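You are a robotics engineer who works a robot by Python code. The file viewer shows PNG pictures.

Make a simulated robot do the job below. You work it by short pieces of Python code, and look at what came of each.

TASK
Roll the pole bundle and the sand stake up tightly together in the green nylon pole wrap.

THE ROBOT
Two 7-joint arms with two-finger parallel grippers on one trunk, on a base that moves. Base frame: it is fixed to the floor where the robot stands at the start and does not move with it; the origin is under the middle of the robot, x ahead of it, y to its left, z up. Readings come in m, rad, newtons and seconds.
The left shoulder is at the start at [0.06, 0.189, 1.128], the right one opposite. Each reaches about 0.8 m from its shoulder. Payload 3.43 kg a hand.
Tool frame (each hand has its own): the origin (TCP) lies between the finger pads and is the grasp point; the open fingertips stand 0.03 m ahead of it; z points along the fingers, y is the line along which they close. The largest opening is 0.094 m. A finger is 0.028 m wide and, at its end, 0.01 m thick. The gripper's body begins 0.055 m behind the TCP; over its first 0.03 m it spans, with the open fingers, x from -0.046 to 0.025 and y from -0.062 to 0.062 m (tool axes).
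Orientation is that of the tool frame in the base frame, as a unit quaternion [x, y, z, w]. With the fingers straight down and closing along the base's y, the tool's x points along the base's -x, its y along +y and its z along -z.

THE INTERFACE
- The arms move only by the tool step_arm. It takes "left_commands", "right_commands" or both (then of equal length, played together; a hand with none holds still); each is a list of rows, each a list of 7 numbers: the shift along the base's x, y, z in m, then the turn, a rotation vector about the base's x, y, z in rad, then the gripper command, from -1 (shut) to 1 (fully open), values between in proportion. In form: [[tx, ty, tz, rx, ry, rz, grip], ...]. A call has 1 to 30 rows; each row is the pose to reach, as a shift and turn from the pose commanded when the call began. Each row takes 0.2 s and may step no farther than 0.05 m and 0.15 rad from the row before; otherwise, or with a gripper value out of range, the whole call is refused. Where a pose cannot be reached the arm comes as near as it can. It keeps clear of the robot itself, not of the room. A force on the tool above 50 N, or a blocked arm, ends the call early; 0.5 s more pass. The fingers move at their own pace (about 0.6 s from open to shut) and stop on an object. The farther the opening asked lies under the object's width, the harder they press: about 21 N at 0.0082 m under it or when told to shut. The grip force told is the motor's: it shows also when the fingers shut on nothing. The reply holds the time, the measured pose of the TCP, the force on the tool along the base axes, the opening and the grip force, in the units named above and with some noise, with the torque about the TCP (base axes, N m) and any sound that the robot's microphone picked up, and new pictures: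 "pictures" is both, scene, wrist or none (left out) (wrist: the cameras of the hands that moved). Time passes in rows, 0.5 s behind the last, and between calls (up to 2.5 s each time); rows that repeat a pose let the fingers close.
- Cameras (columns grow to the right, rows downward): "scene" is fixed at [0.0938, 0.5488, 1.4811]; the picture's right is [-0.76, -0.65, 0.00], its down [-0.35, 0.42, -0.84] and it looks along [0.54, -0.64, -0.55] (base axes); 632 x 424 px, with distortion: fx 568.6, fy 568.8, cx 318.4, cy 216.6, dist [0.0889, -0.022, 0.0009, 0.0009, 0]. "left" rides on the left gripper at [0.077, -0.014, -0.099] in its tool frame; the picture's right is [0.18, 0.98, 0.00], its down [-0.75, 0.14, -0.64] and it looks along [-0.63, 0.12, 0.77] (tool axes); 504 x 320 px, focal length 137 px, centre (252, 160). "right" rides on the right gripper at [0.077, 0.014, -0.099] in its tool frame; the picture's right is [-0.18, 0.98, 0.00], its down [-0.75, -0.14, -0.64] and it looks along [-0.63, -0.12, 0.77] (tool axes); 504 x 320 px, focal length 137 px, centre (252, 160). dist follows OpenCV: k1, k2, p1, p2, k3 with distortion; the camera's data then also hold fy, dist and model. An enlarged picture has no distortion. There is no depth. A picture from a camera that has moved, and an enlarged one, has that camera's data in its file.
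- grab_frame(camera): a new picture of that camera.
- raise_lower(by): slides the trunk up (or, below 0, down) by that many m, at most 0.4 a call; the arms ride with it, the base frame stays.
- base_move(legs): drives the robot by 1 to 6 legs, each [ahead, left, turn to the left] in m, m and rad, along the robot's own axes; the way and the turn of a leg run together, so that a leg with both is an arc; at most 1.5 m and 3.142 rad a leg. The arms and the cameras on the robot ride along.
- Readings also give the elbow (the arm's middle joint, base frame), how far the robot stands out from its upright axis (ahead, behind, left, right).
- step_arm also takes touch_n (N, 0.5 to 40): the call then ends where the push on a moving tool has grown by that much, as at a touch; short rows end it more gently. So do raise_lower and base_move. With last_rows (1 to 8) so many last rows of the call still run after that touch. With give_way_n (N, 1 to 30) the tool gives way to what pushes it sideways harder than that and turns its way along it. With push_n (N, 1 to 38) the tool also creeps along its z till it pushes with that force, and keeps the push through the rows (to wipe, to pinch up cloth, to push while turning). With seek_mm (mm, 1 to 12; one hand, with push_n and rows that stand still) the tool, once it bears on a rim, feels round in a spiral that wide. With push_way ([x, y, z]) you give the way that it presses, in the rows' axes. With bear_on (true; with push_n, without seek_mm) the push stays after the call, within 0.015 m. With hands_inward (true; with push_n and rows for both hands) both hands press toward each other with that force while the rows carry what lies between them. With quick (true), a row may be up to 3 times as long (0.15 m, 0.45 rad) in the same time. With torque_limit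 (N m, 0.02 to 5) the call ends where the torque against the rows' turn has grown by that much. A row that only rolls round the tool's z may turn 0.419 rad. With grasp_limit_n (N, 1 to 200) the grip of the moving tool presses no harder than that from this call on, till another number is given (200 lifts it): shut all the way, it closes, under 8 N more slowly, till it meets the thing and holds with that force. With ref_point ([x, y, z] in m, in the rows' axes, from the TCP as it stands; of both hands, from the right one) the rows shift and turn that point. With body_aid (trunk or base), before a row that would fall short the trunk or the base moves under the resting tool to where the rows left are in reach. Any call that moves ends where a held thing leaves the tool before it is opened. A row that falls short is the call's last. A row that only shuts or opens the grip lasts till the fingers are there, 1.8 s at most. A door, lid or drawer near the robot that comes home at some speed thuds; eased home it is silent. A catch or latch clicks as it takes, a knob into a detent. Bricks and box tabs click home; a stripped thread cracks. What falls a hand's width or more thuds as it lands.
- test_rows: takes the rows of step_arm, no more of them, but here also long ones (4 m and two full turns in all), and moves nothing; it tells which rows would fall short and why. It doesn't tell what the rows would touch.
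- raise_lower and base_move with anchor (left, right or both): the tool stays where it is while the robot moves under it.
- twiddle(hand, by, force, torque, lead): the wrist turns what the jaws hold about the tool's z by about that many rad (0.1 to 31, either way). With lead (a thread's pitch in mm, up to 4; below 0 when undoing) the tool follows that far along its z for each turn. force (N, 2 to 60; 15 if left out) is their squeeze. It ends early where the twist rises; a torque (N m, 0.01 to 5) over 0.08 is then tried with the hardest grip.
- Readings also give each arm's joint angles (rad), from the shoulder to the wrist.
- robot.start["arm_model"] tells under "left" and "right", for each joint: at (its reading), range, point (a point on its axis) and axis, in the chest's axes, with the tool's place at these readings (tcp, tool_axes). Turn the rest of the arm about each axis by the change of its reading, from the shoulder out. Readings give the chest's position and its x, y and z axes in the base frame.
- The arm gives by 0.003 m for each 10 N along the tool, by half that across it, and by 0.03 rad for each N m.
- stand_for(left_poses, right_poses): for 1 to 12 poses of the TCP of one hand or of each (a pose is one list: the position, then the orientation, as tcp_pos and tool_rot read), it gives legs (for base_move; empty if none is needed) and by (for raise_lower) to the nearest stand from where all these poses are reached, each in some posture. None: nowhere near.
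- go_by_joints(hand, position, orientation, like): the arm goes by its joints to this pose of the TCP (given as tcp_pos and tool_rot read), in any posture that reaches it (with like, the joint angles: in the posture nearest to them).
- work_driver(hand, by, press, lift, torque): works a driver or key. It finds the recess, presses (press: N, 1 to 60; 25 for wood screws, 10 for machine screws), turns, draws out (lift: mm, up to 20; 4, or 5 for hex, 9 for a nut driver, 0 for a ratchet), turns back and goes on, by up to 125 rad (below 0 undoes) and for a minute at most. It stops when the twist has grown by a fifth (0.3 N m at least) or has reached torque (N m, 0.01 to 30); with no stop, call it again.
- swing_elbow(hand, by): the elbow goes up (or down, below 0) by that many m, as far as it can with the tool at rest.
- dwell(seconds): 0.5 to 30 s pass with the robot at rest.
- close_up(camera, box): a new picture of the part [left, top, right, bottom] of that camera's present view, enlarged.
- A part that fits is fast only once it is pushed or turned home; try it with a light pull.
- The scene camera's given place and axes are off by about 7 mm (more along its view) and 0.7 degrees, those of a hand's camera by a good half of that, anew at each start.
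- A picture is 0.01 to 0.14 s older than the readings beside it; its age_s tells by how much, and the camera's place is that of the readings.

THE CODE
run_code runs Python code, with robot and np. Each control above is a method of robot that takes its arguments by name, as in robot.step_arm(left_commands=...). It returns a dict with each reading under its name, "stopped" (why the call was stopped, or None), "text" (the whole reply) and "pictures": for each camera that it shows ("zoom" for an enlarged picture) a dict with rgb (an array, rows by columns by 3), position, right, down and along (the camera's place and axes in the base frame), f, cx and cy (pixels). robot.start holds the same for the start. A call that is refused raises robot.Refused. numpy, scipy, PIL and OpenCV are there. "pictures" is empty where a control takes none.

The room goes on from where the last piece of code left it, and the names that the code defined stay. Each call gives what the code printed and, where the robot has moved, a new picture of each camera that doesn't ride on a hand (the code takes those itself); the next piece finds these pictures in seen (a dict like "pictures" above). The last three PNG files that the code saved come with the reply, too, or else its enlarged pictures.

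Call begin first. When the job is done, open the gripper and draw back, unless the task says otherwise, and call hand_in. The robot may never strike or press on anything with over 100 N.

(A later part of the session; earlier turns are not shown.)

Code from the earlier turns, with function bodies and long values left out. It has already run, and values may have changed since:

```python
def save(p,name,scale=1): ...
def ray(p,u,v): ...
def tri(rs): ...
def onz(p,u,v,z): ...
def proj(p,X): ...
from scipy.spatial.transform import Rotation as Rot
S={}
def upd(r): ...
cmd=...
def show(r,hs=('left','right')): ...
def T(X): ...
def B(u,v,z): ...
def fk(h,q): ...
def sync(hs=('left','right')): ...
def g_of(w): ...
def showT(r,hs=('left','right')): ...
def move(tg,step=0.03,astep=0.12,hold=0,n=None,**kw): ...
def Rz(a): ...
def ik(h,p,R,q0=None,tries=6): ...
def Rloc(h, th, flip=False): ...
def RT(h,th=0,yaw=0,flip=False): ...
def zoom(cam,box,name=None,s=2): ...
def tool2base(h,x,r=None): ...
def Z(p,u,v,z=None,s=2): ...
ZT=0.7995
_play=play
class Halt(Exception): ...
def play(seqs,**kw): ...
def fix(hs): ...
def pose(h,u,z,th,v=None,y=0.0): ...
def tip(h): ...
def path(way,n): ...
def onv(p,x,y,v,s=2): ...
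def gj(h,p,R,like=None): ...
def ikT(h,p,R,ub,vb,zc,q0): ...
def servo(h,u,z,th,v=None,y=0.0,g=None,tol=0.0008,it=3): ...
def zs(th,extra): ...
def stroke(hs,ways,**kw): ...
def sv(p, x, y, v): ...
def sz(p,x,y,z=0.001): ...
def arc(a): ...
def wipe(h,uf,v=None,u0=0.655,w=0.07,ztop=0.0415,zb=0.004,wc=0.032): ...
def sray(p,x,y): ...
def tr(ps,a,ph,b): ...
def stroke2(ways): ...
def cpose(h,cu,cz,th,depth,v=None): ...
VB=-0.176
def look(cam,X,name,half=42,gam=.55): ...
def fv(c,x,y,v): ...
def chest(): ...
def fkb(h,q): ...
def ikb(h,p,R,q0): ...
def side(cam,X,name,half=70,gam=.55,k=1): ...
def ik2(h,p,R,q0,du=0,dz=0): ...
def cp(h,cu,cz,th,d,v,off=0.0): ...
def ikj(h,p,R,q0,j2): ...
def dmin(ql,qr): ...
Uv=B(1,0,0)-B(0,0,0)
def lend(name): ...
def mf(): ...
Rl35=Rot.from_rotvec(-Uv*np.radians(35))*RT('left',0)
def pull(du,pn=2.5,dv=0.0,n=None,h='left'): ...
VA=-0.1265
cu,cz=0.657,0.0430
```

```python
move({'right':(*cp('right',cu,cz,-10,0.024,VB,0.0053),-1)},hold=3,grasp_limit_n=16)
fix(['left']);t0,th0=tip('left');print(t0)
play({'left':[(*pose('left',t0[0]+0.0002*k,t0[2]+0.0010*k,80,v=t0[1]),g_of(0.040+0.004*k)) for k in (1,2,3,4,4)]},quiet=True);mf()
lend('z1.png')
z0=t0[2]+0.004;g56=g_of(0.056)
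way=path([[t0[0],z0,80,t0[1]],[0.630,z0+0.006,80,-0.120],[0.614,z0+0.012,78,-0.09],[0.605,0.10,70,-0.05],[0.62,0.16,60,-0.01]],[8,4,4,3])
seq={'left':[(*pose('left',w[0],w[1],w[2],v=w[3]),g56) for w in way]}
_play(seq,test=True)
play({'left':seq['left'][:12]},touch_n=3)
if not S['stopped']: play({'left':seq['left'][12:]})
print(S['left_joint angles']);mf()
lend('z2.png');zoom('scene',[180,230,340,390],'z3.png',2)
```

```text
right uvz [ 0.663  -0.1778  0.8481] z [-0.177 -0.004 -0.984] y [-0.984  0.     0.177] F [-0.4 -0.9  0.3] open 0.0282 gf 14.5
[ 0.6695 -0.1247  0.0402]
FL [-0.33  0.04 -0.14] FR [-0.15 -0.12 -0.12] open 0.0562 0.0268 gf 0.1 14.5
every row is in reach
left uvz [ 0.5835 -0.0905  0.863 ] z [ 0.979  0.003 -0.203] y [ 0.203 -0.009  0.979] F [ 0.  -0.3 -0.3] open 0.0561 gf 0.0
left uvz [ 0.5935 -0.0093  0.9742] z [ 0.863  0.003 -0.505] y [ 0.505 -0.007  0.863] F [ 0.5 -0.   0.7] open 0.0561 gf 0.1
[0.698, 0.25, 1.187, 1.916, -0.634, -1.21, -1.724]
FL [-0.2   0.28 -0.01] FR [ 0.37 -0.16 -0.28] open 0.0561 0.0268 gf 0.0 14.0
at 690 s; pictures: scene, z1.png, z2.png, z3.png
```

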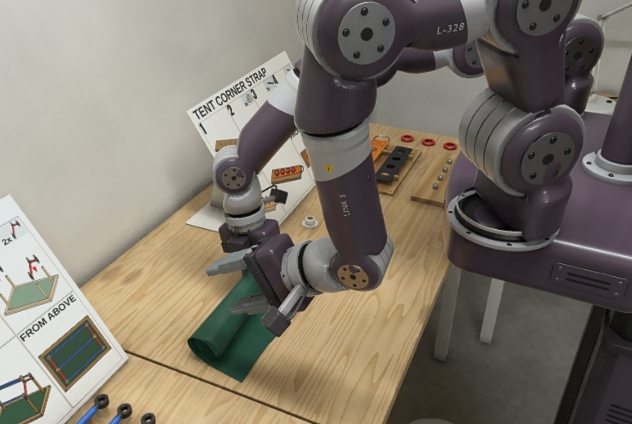

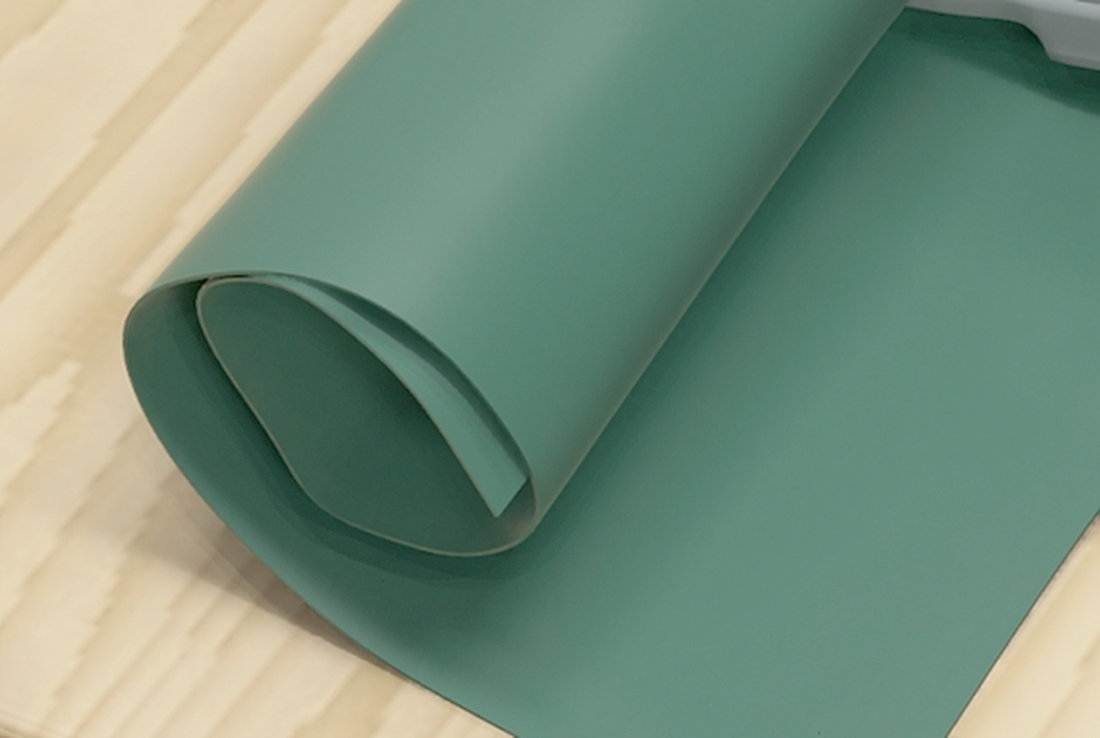

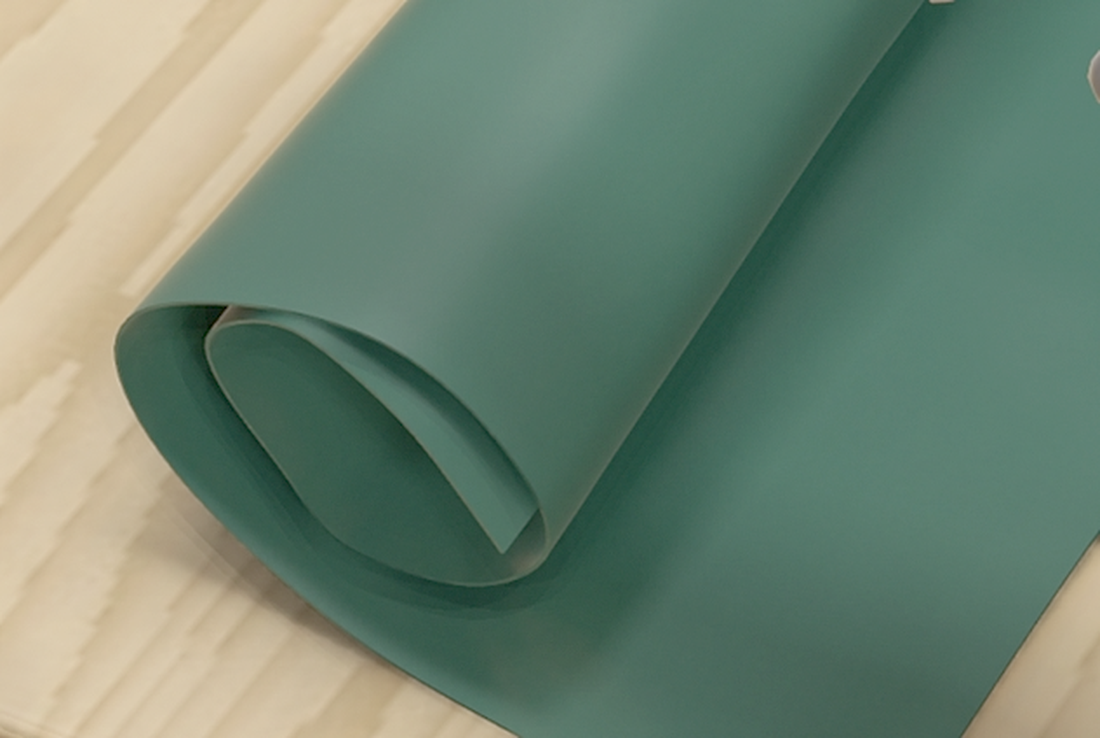

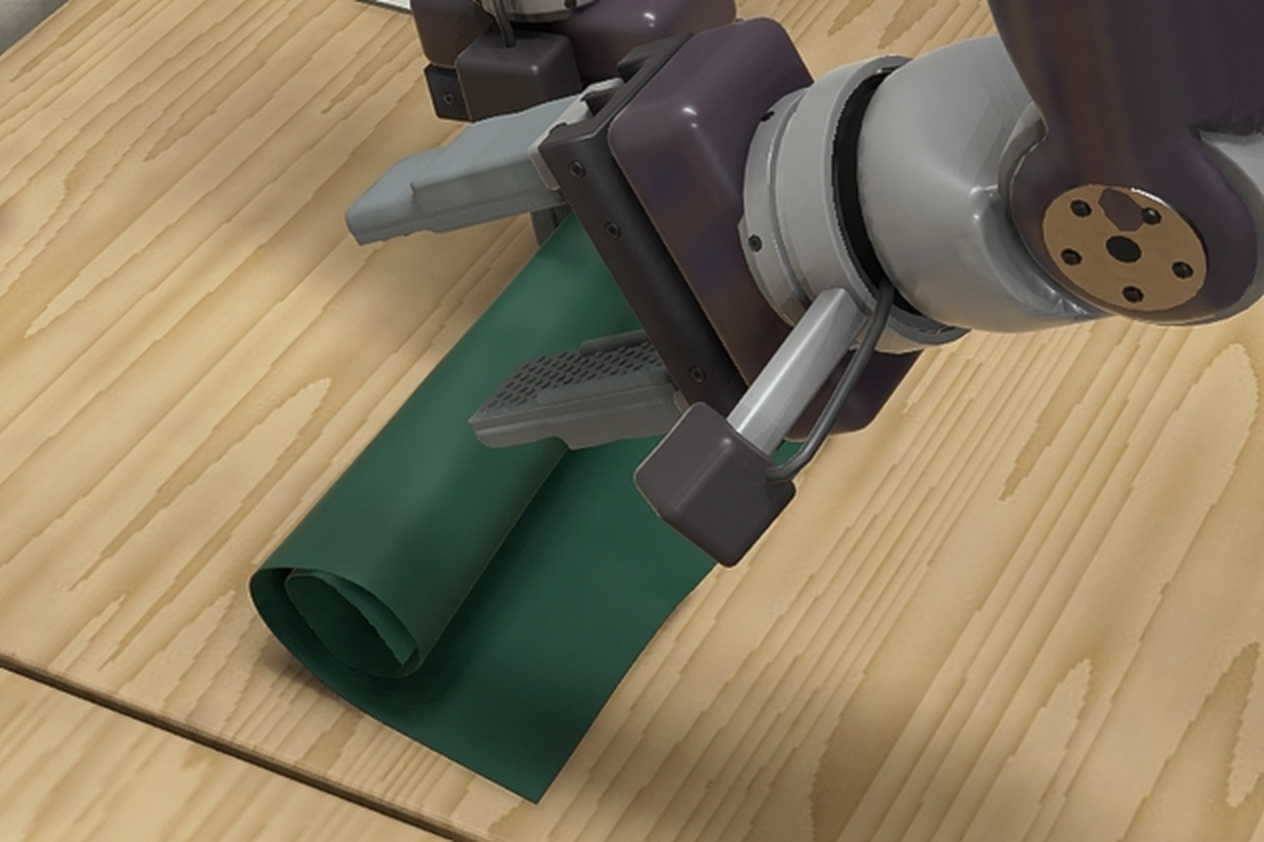

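```python
gj('left',*pose('left',0.62,0.15,0,v=0.01),like=[0.353,0.693,0.25,1.906,0.003,0.293,-1.932])
pl=B(0.65,0.032,ZT+0.072)
n=7;p0,R0=cmd['left']['p'],cmd['left']['R'];rv=(Rl35*R0.inv()).as_rotvec()
seq={'left':[(p0+(pl-p0)*(i+1)/n,Rot.from_rotvec(rv*(i+1)/n)*R0,g_of(0.09)) for i in range(n)]}
_play(seq,test=True);play(seq);mf()
cL=look('left',B(0.66,-0.025,ZT+0.03),'z1.png',half=42,gam=.5)
c=look('right',B(0.658,-0.21,ZT+0.04),'z2.png',half=70)
zoom('scene',[180,230,340,390],'z3.png',2)
```

```text
None [0.379, 0.506, 0.562, 1.695, -0.005, 0.379, -1.948]
left uvz [0.6194 0.011  0.9788] z [-0.002 -0.001 -1.   ] y [ 1.     0.    -0.002] F [ 0.5  0.3 -0.5] open 0.0561 gf 0.1
every row is in reach
left uvz [0.651  0.0327 0.8712] z [ 0.003 -0.576 -0.818] y [1.    0.004 0.001] F [0.1 0.8 0.1] open 0.0897 gf 0.0
FL [-0.22  0.19 -0.03] FR [ 0.37 -0.12 -0.04] open 0.0897 0.0268 gf 0.0 14.0
at 700 s; pictures: scene, z1.png, z2.png, z3.png
```

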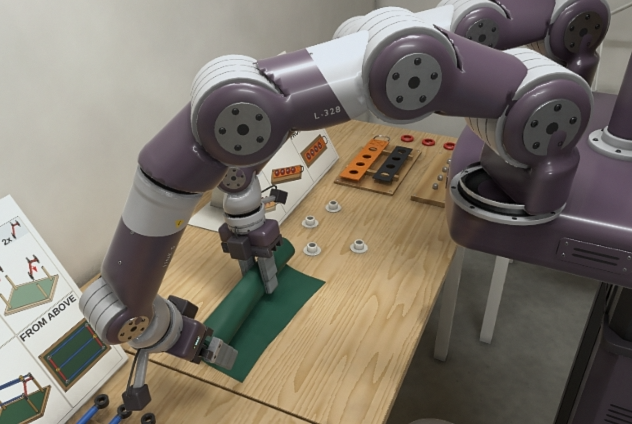

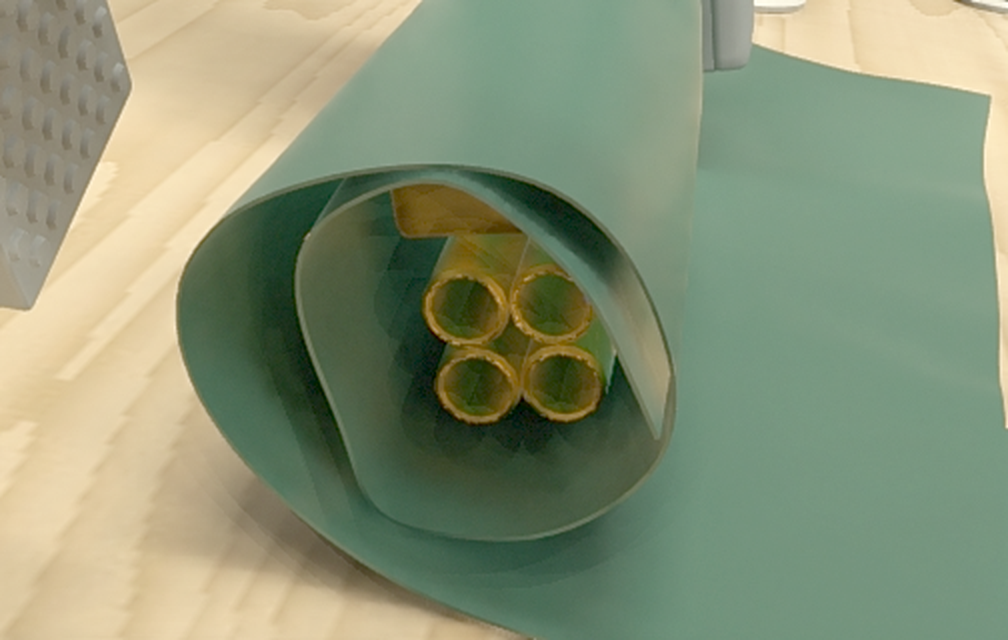

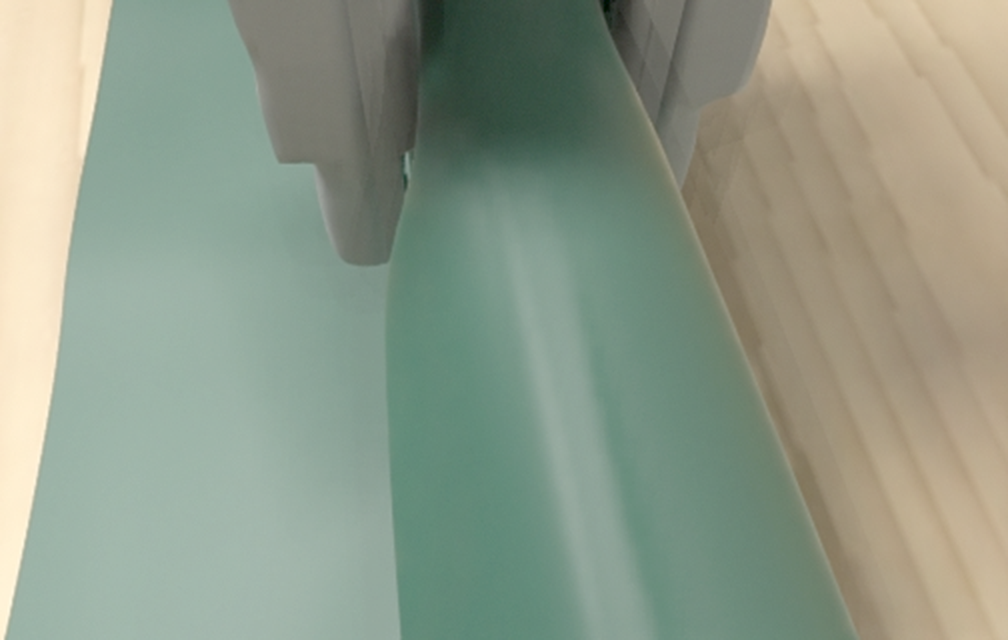

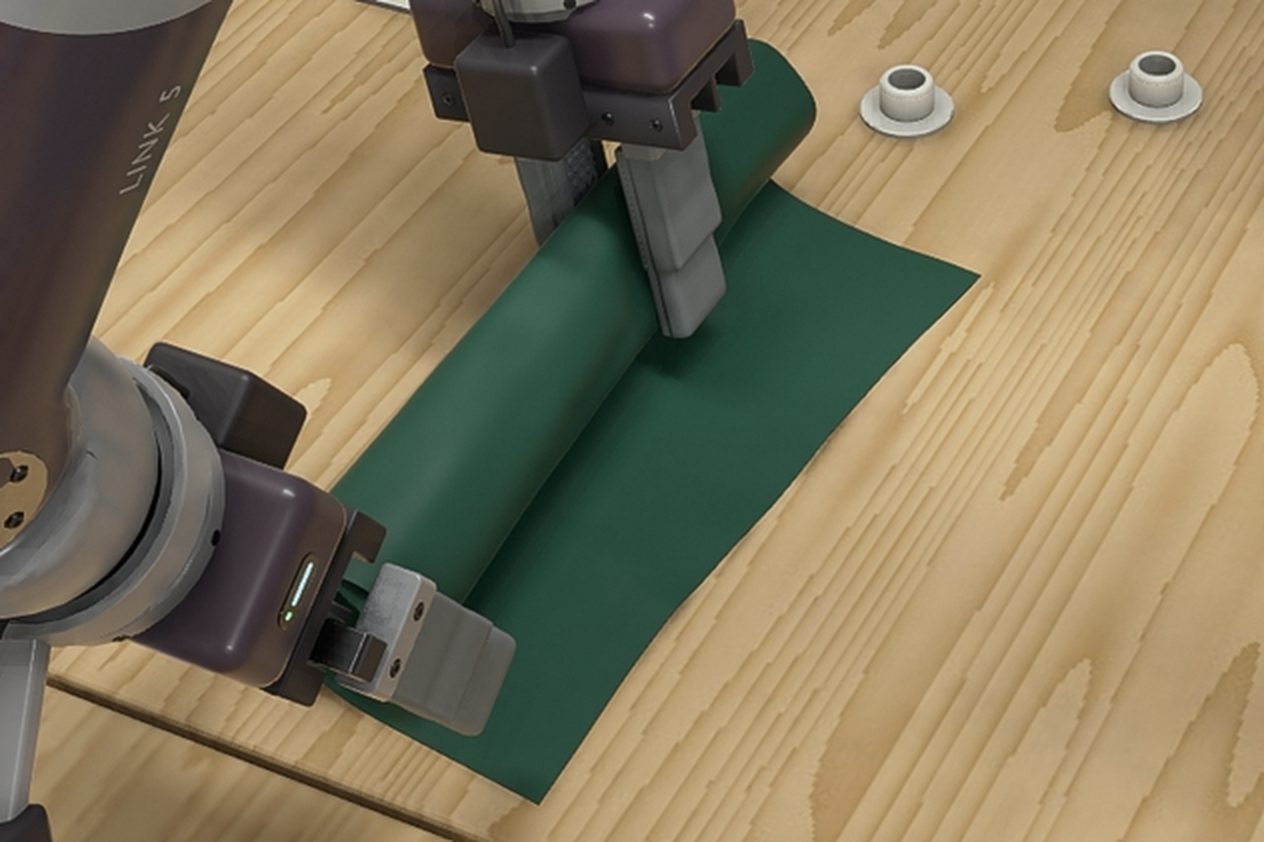

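```python
print('left end bundle centre',onv(cL,1008-513,640-345,-0.04))
fix(['right']);t0,th0=tip('right');t=np.radians(th0);DR=0.024
cu,cz=t0[0]-DR*np.sin(t),t0[2]+DR*np.cos(t);print(cu,cz)
move({'right':(None,None,-1)},hold=2,grasp_limit_n=21)
way=path([[cu,cz,th0],[cu-0.006,0.043,20],[cu-0.012,0.040,57]],[10,12])
seqR={'right':[(*cpose('right',w[0],w[1],w[2],DR,-0.177),-1) for w in way]}
_play(seqR,test=True)
play({'right':seqR['right'][:12]});print(tip('right'),S['right_opening'])
cL=look('left',B(0.66,-0.025,ZT+0.03),'z1.png',half=42,gam=.5)
play({'right':seqR['right'][12:]},touch_n=4);print(tip('right'),S['right_joint angles'],S['right_opening'])
cL=look('left',B(0.66,-0.025,ZT+0.03),'z2.png',half=42,gam=.5)
zoom('scene',[180,230,340,390],'z3.png',2)
```

```text
left end bundle centre [0.6596 0.0195]
0.6621675562640064 0.04373538607229299
right uvz [ 0.6633 -0.1781  0.8491] z [-0.18   0.    -0.984] y [-0.984 -0.     0.18 ] F [-1.  -0.6  0.3] open 0.0266 gf 20.5
every row is in reach
right uvz [ 0.6522 -0.1748  0.8463] z [ 0.44   0.005 -0.898] y [-0.898 -0.002 -0.44 ] F [-0.1  0.3 -0.3] open 0.0266 gf 20.9
(array([ 0.6654, -0.1746,  0.0199]), 26.1) 0.0266
right uvz [ 0.6447 -0.176   0.8415] z [ 0.839  0.005 -0.545] y [-0.545  0.    -0.839] F [-0.  -0.1 -0.2] open 0.0266 gf 20.9
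(array([ 0.6699, -0.1758,  0.0257]), 57.0) [-1.035, 1.124, 1.025, 0.661, -1.878, 0.857, 1.194] 0.0266
at 710 s; pictures: scene, z1.png, z2.png, z3.png
```

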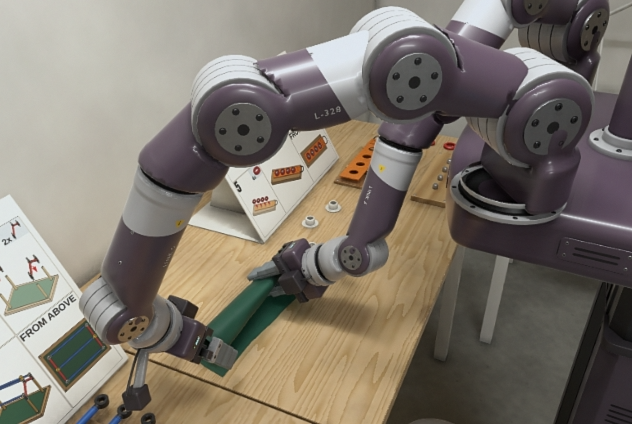

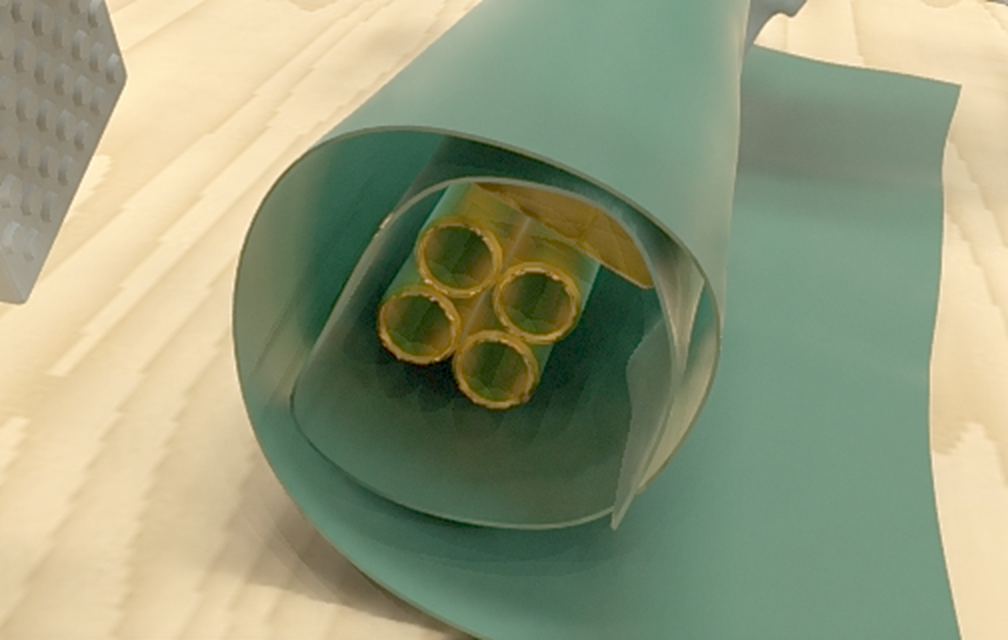

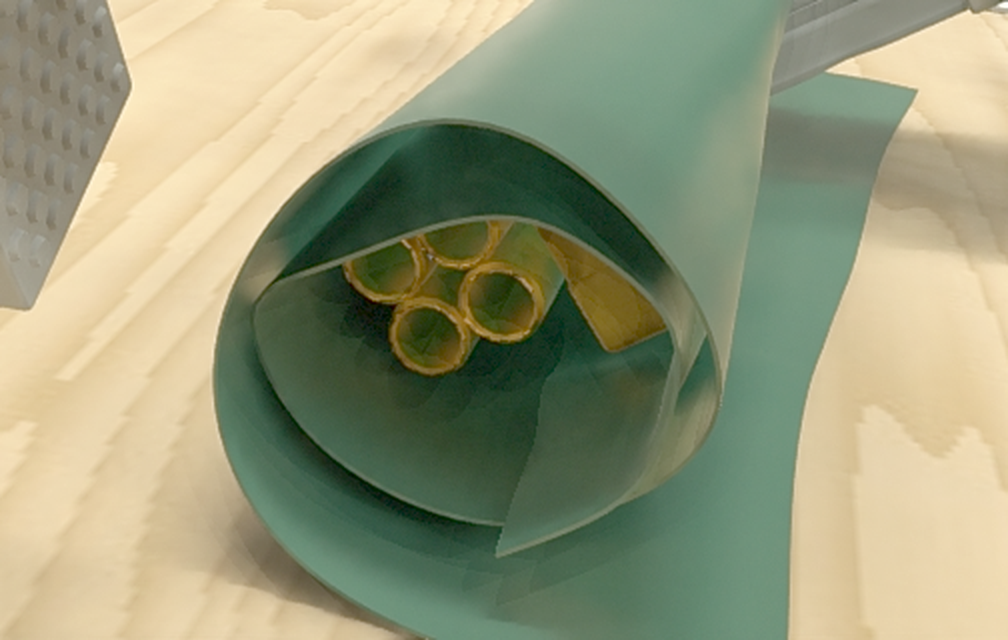

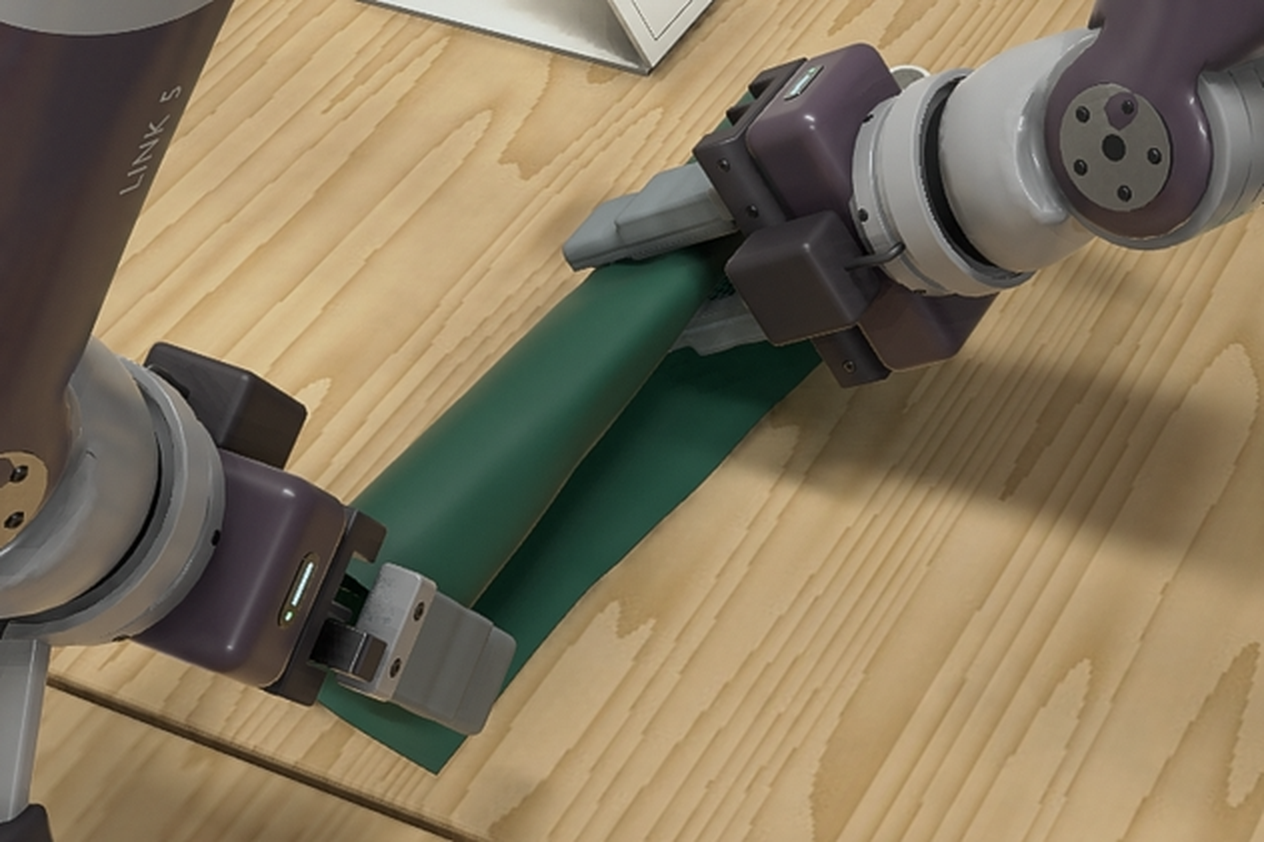

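```python
PB=np.array([onv(cL,1008-x,640-y,-0.04) for x,y in [(385,265),(458,230),(502,300),(430,336)]]);print(PB,PB.mean(0))
print('stake',[onv(cL,1008-x,640-y,-0.05) for x,y in [(540,228),(610,352),(668,325)]])
print('tail corner L',sz(zoom('scene',[180,230,340,390]),438,773))
tR,thR=tip('right');t=np.radians(thR)
bc=np.array([tR[0]-0.0175*np.sin(t),tR[2]+0.0175*np.cos(t)]);print('bundle at right clamp (nominal)',bc)
move({'left':(B(0.66,0.0,ZT+0.14),Rot.from_rotvec(-Uv*np.radians(10))*RT('left',-8),g_of(.07))},step=.02,quiet=True)
move({'left':(*pose('left',0.675,0.088,-20,v=-0.06),g_of(.07))},step=.02);print(S['left_joint angles'])
qr=np.array(S['right_joint angles'])
e,q=ikj('left',*cpose('left',0.655,0.038,-24,0.016,VA),np.array(S['left_joint angles']),1.25);print(e,q.round(2),dmin(q,qr))
zoom('scene',[180,230,340,390],'z3.png',2)
cL2=look('left',B(0.655,-0.10,ZT+0.035),'z2.png',half=70)
```

```text
[[0.6775 0.0277]
 [0.6683 0.0341]
 [0.6617 0.0255]
 [0.6706 0.0188]] [0.6695 0.0265]
stake [array([0.6589, 0.0323]), array([0.6475, 0.0161]), array([0.6402, 0.0214])]
tail corner L [0.6231 0.0116 0.001 ]
bundle at right clamp (nominal) [0.6552 0.0352]
left uvz [ 0.6852 -0.0614  0.9153] z [-0.343  0.001 -0.939] y [ 0.939  0.003 -0.343] F [-0.3 -0.3 -0.6] open 0.0695 gf 0.0
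[0.131, 1.079, 0.295, 1.189, -0.061, 0.927, -1.653]
8.325108547285154e-11 [-0.    1.25  0.32  1.09 -0.    0.9  -1.57] 0.17689174217076492
at 713 s; pictures: scene, z3.png, z2.png
```

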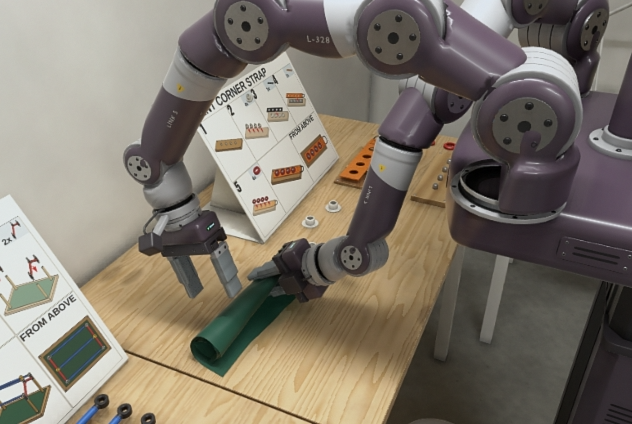

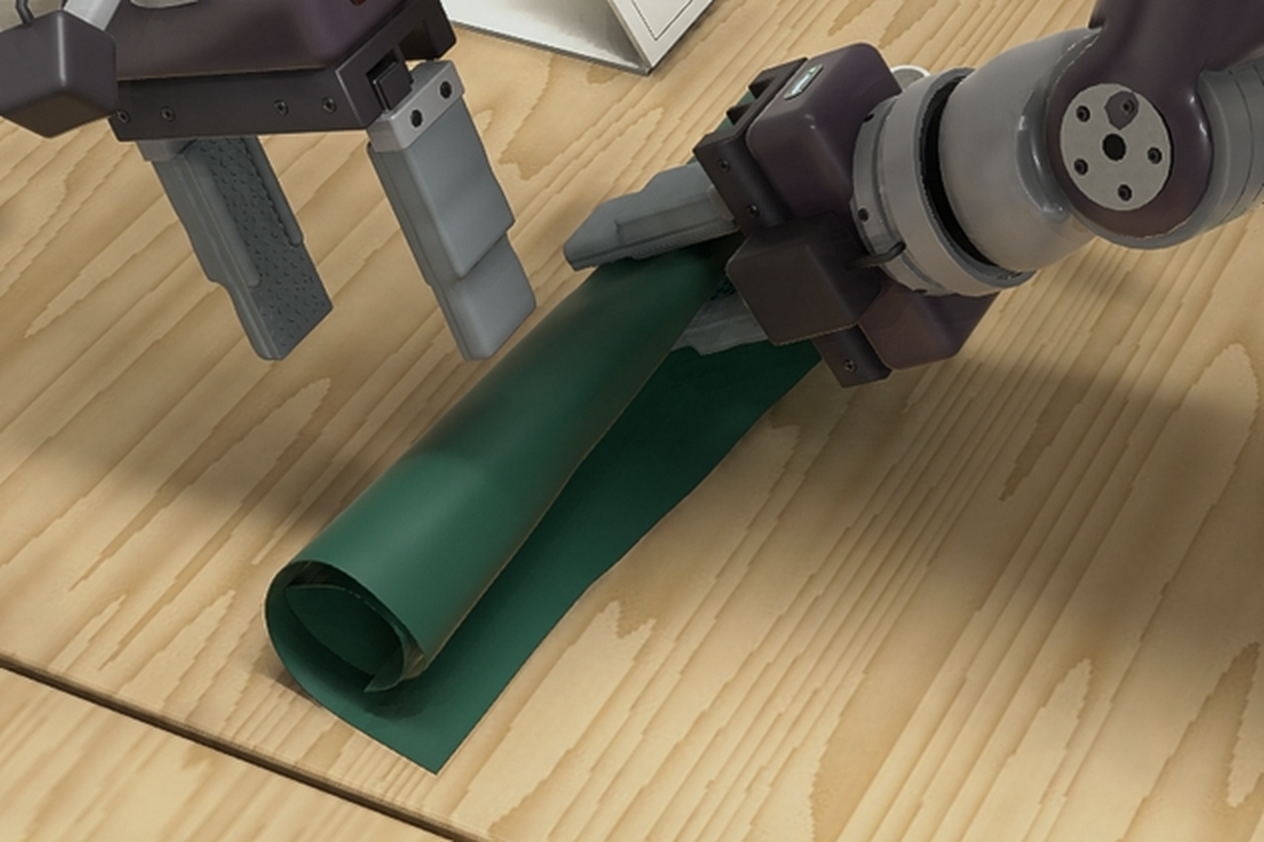

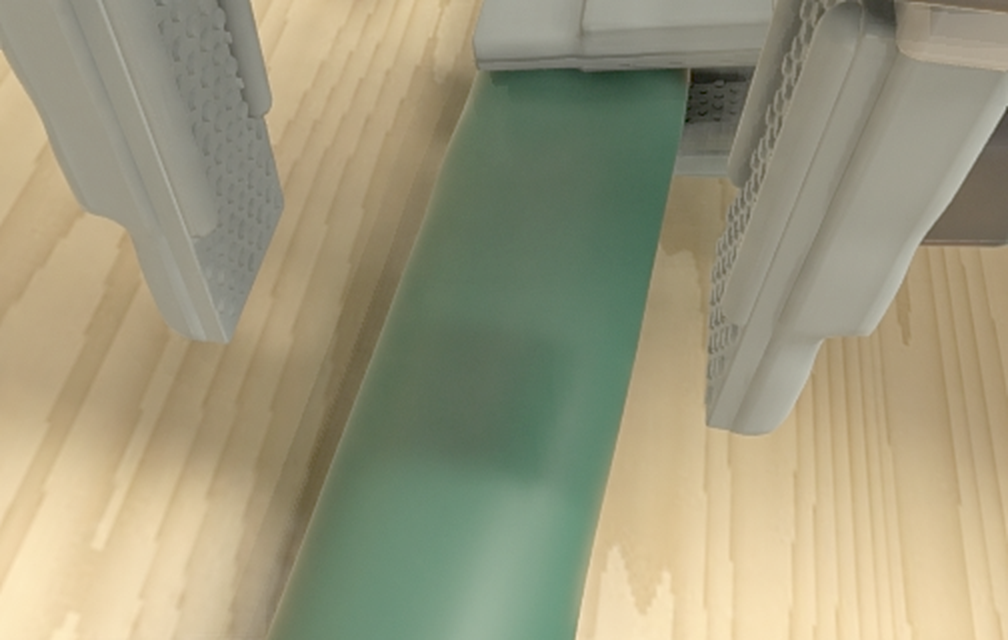

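```python
fix(['right']);tR,thR=tip('right');t=np.radians(thR)
cu,cz=tR[0]-0.024*np.sin(t),tR[2]+0.024*np.cos(t)
C=B(cu,tR[1],ZT+cz);Rc=Rot.from_rotvec([0,0,np.radians(5)])*Rot.from_rotvec(Uv*np.radians(3.5))
pn=C+Rc.apply(cmd['right']['p']-C)+B(0.004,0,0.004)-B(0,0,0);Rn=Rc*cmd['right']['R']
n=5;p0,R0=cmd['right']['p'],cmd['right']['R'];rv=Rc.as_rotvec()
seq={'right':[(p0+(pn-p0)*min(1,(i+1)/n),Rot.from_rotvec(rv*min(1,(i+1)/n))*R0,-1) for i in range(n+1)]}
_play(seq,test=True);play(seq);print(S['right_joint angles'])
cu+=0.004;cz+=0.004;print(cu,cz)
zoom('scene',[180,230,340,390],'z1.png',2)
g62=g_of(0.064)
move({'left':(*cp('left',cu,cz,-21,-0.045,VA,0.002),g62)},step=.015,hold=1,quiet=True)
fix(['left'])
move({'left':(*cp('left',cu,cz,-24,0.003,VA,0.002),g62)},step=.006,touch_n=3);print(tip('left'),S['left_joint angles'])
cL2=look('left',B(0.655,-0.10,ZT+0.04),'z2.png',half=70)
zoom('scene',[180,230,340,390],'z3.png',2)
```

```text
every row is in reach
right uvz [ 0.648  -0.1772  0.8452] z [ 0.833  0.106 -0.542] y [-0.546  0.005 -0.838] F [-0.1 -0.7  0.4] open 0.0266 gf 20.4
[-0.995, 1.052, 1.133, 0.649, -2.077, 0.824, 1.326]
0.6536947508011094 0.042906447064346306
left uvz [ 0.6663 -0.1251  0.8659] z [-0.408 -0.004 -0.913] y [ 0.913  0.001 -0.408] F [-0.6 -0.9  0.6] open 0.0638 gf 0.1
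(array([ 0.6541, -0.1252,  0.039 ]), -24.1) [0.002, 1.208, 0.312, 1.121, 0.0, 0.918, -1.574]
at 720 s; pictures: scene, z1.png, z2.png, z3.png
```

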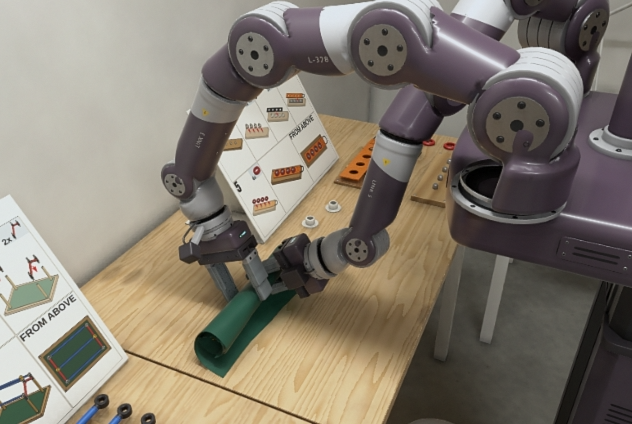

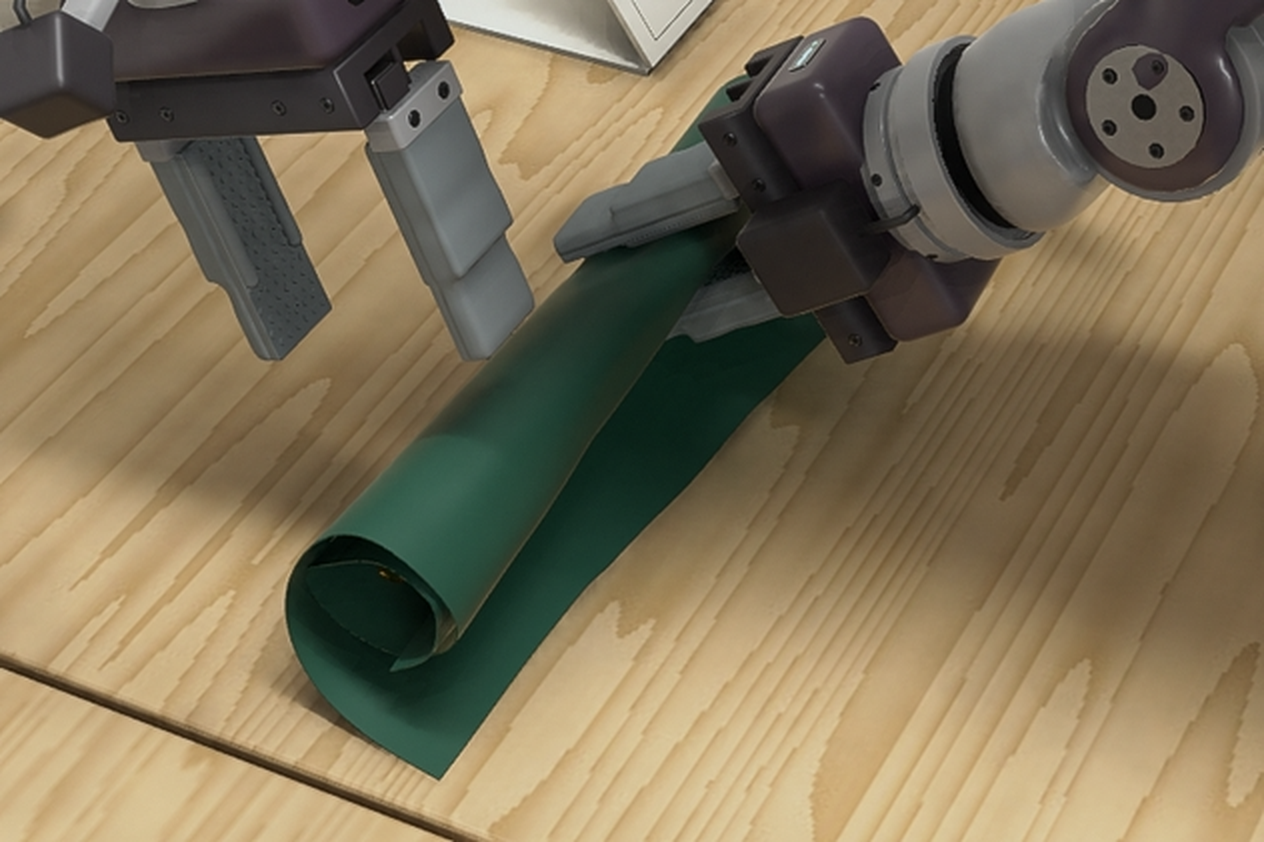

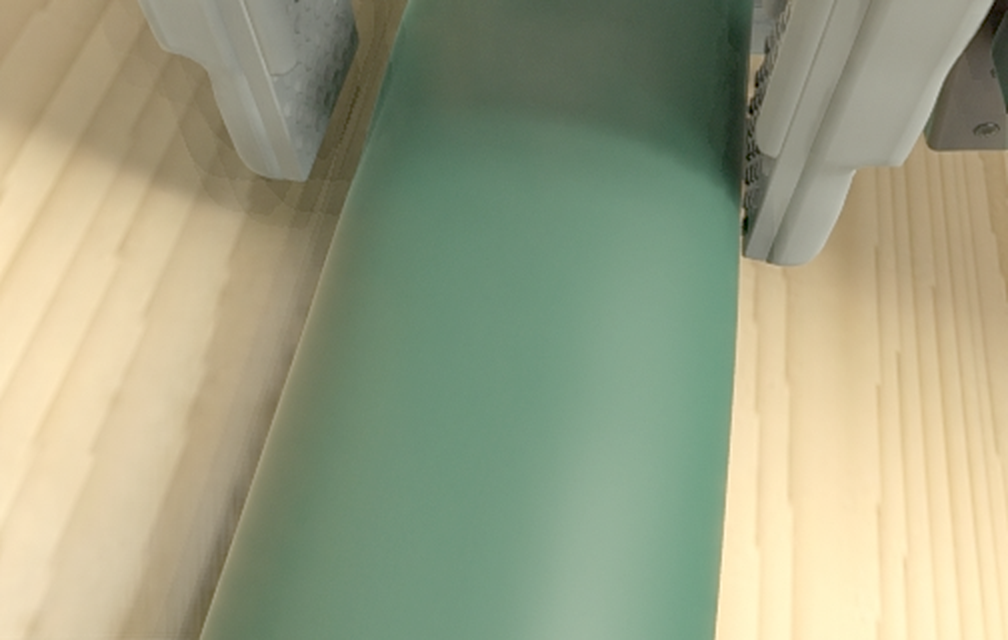

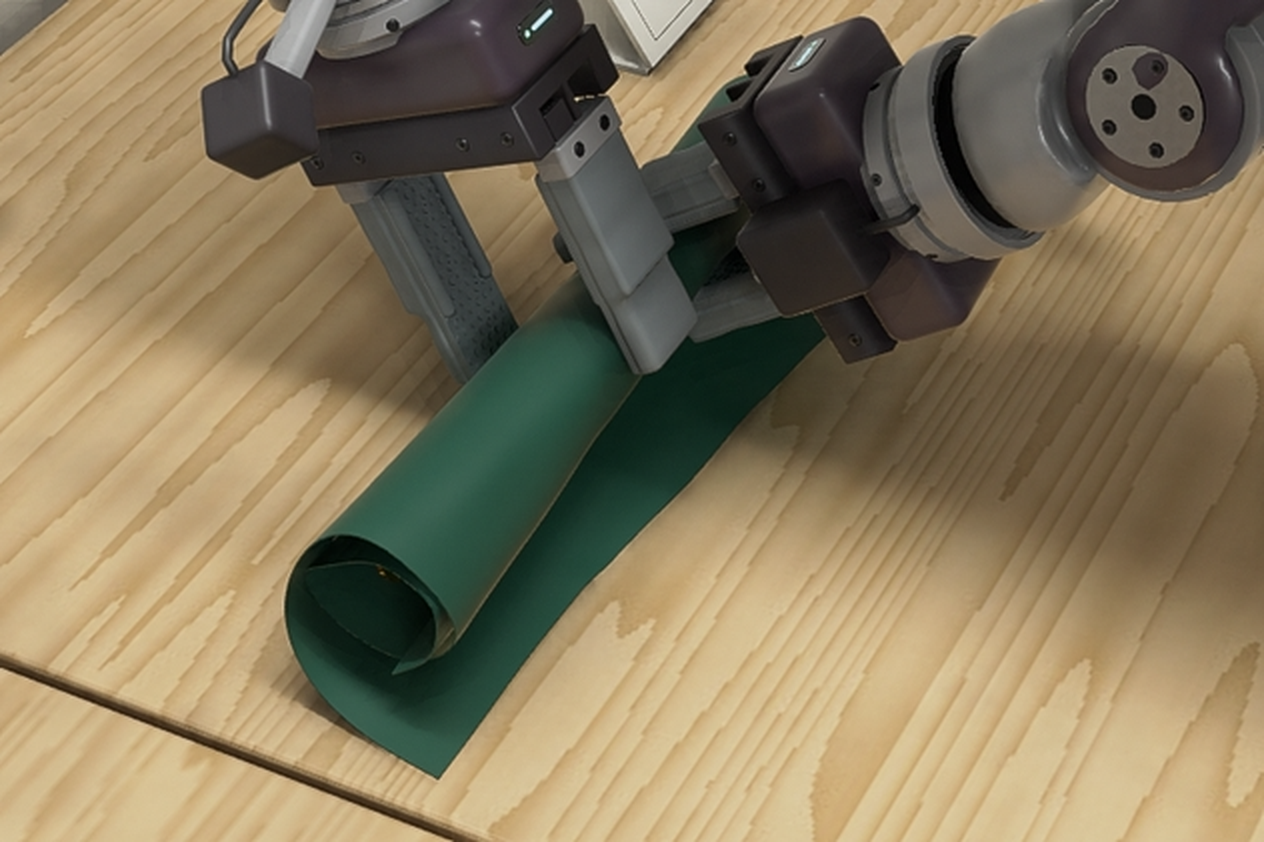

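```python
mf()
for off,w in ((-0.001,0.058),(-0.004,0.054),(-0.006,0.053),(-0.008,0.053),(-0.0095,0.053)):
    move({'left':(*cp('left',cu,cz,-24,0.003,VA,off),g_of(w))},n=2,hold=1,quiet=True);r=mf()
    FL=T(r['left_mean force']);FR=T(r['right_mean force']);print(off,(FL[0]-FR[0])/2)
    if (FL[0]-FR[0])/2>0.8:break
offL=off
cL2=look('left',B(0.655,-0.10,ZT+0.04),'z2.png',half=70)
zoom('scene',[180,230,340,390],'z3.png',2)
```

```text
FL [ 0.41  0.33 -0.17] FR [-0.04  0.15 -0.26] open 0.0638 0.0266 gf 0.1 20.3
FL [-0.08 -0.04 -0.06] FR [ 0.07  0.05 -0.14] open 0.0577 0.0266 gf 0.0 20.3
-0.001 -0.07518832163760408
FL [0.17 0.37 0.19] FR [-0.02  0.26 -0.11] open 0.0538 0.0266 gf 0.1 20.8
-0.004 0.09713331446255911
FL [0.65 0.02 0.19] FR [-0.61  0.44 -0.33] open 0.0539 0.0266 gf 0.1 20.3
-0.006 0.6314609082209952
FL [ 2.51 -0.11 -0.78] FR [-2.67 -0.07 -0.24] open 0.0539 0.0266 gf 1.6 20.2
-0.008 2.589462036874381
at 726 s; pictures: scene, z2.png, z3.png
```

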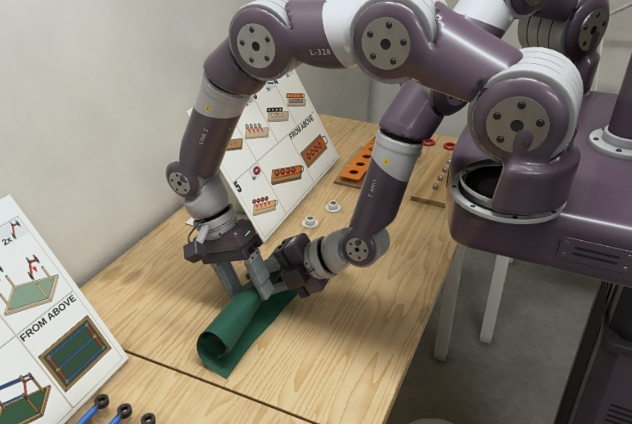

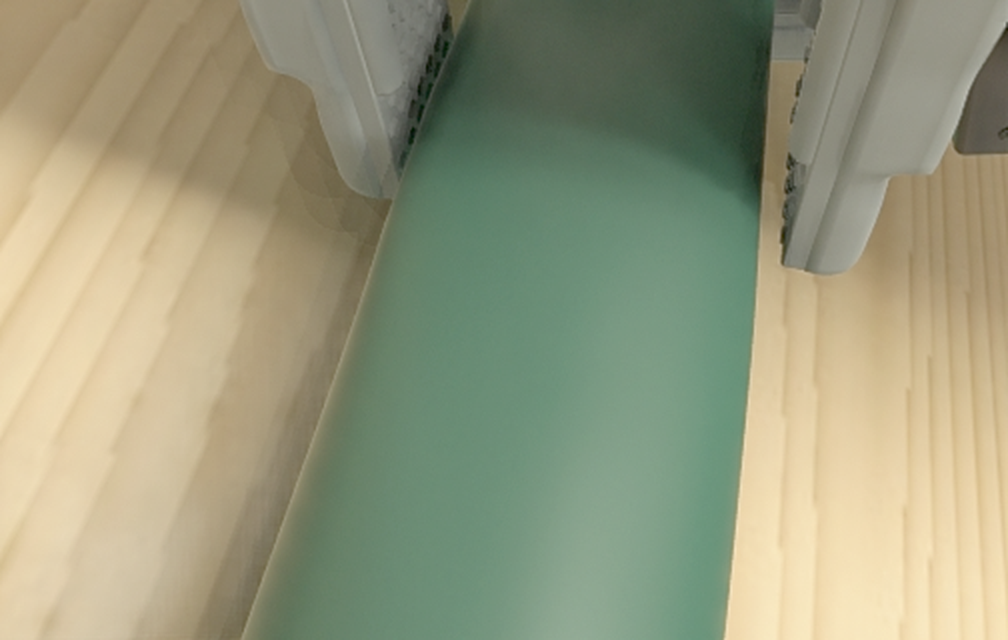

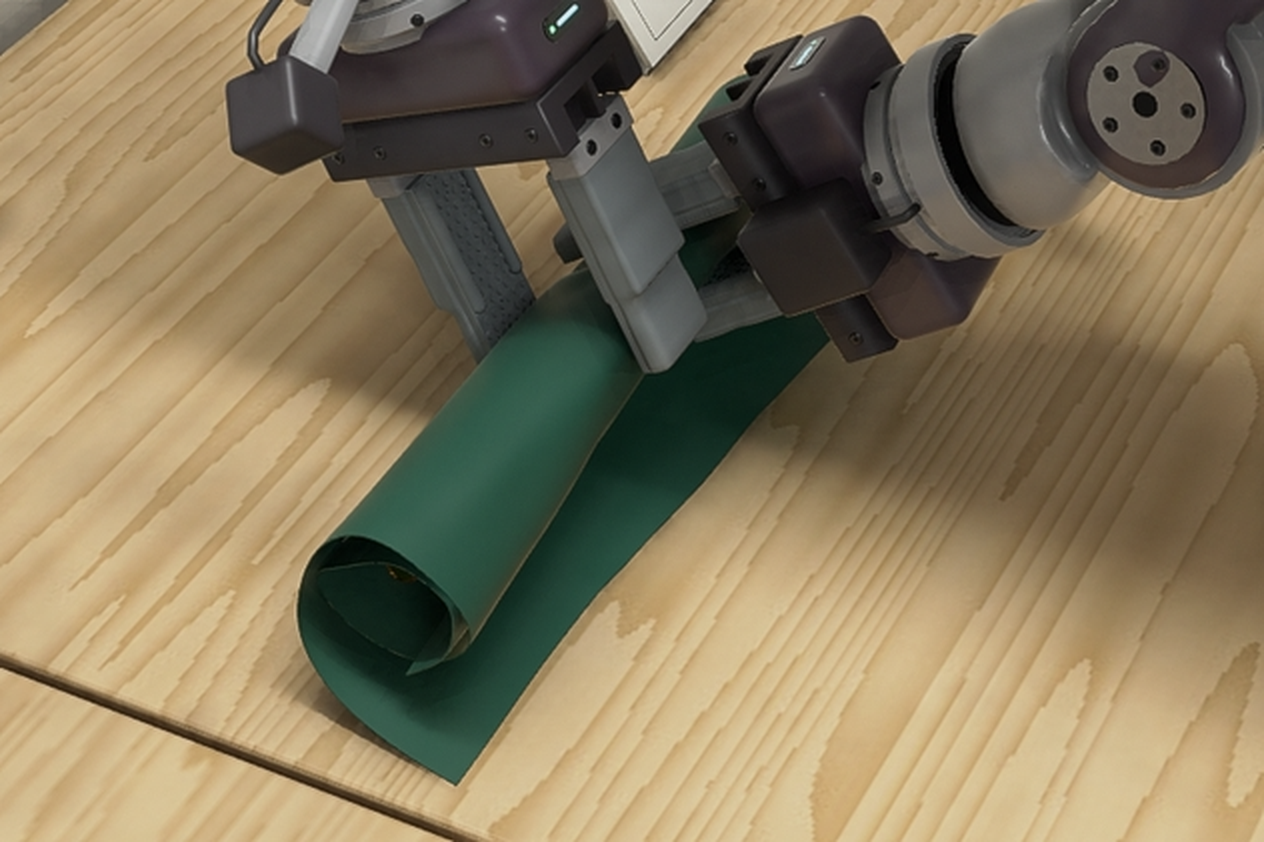

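```python
move({'left':(*cp('left',cu,cz,-24,0.010,VA,-0.0068),g_of(.053))},step=.0015,hold=1,quiet=True);mf()
zoom('scene',[180,230,340,390],'z1.png',2)
move({'left':(*cp('left',cu,cz,-24,0.0165,VA,-0.0068),g_of(.053))},step=.0015,hold=1,quiet=True);mf();print(tip('left'))
cL2=look('left',B(0.655,-0.10,ZT+0.04),'z2.png',half=70)
zoom('scene',[180,230,340,390],'z3.png',2)
```

```text
FL [2.38 0.42 0.41] FR [-2.   -0.24 -0.09] open 0.0539 0.0266 gf 0.6 20.3
FL [2.69 0.15 0.29] FR [-2.56 -0.5  -0.22] open 0.0543 0.0266 gf 0.9 20.3
(array([ 0.6414, -0.125 ,  0.032 ]), -23.5)
at 730 s; pictures: scene, z1.png, z2.png, z3.png
```

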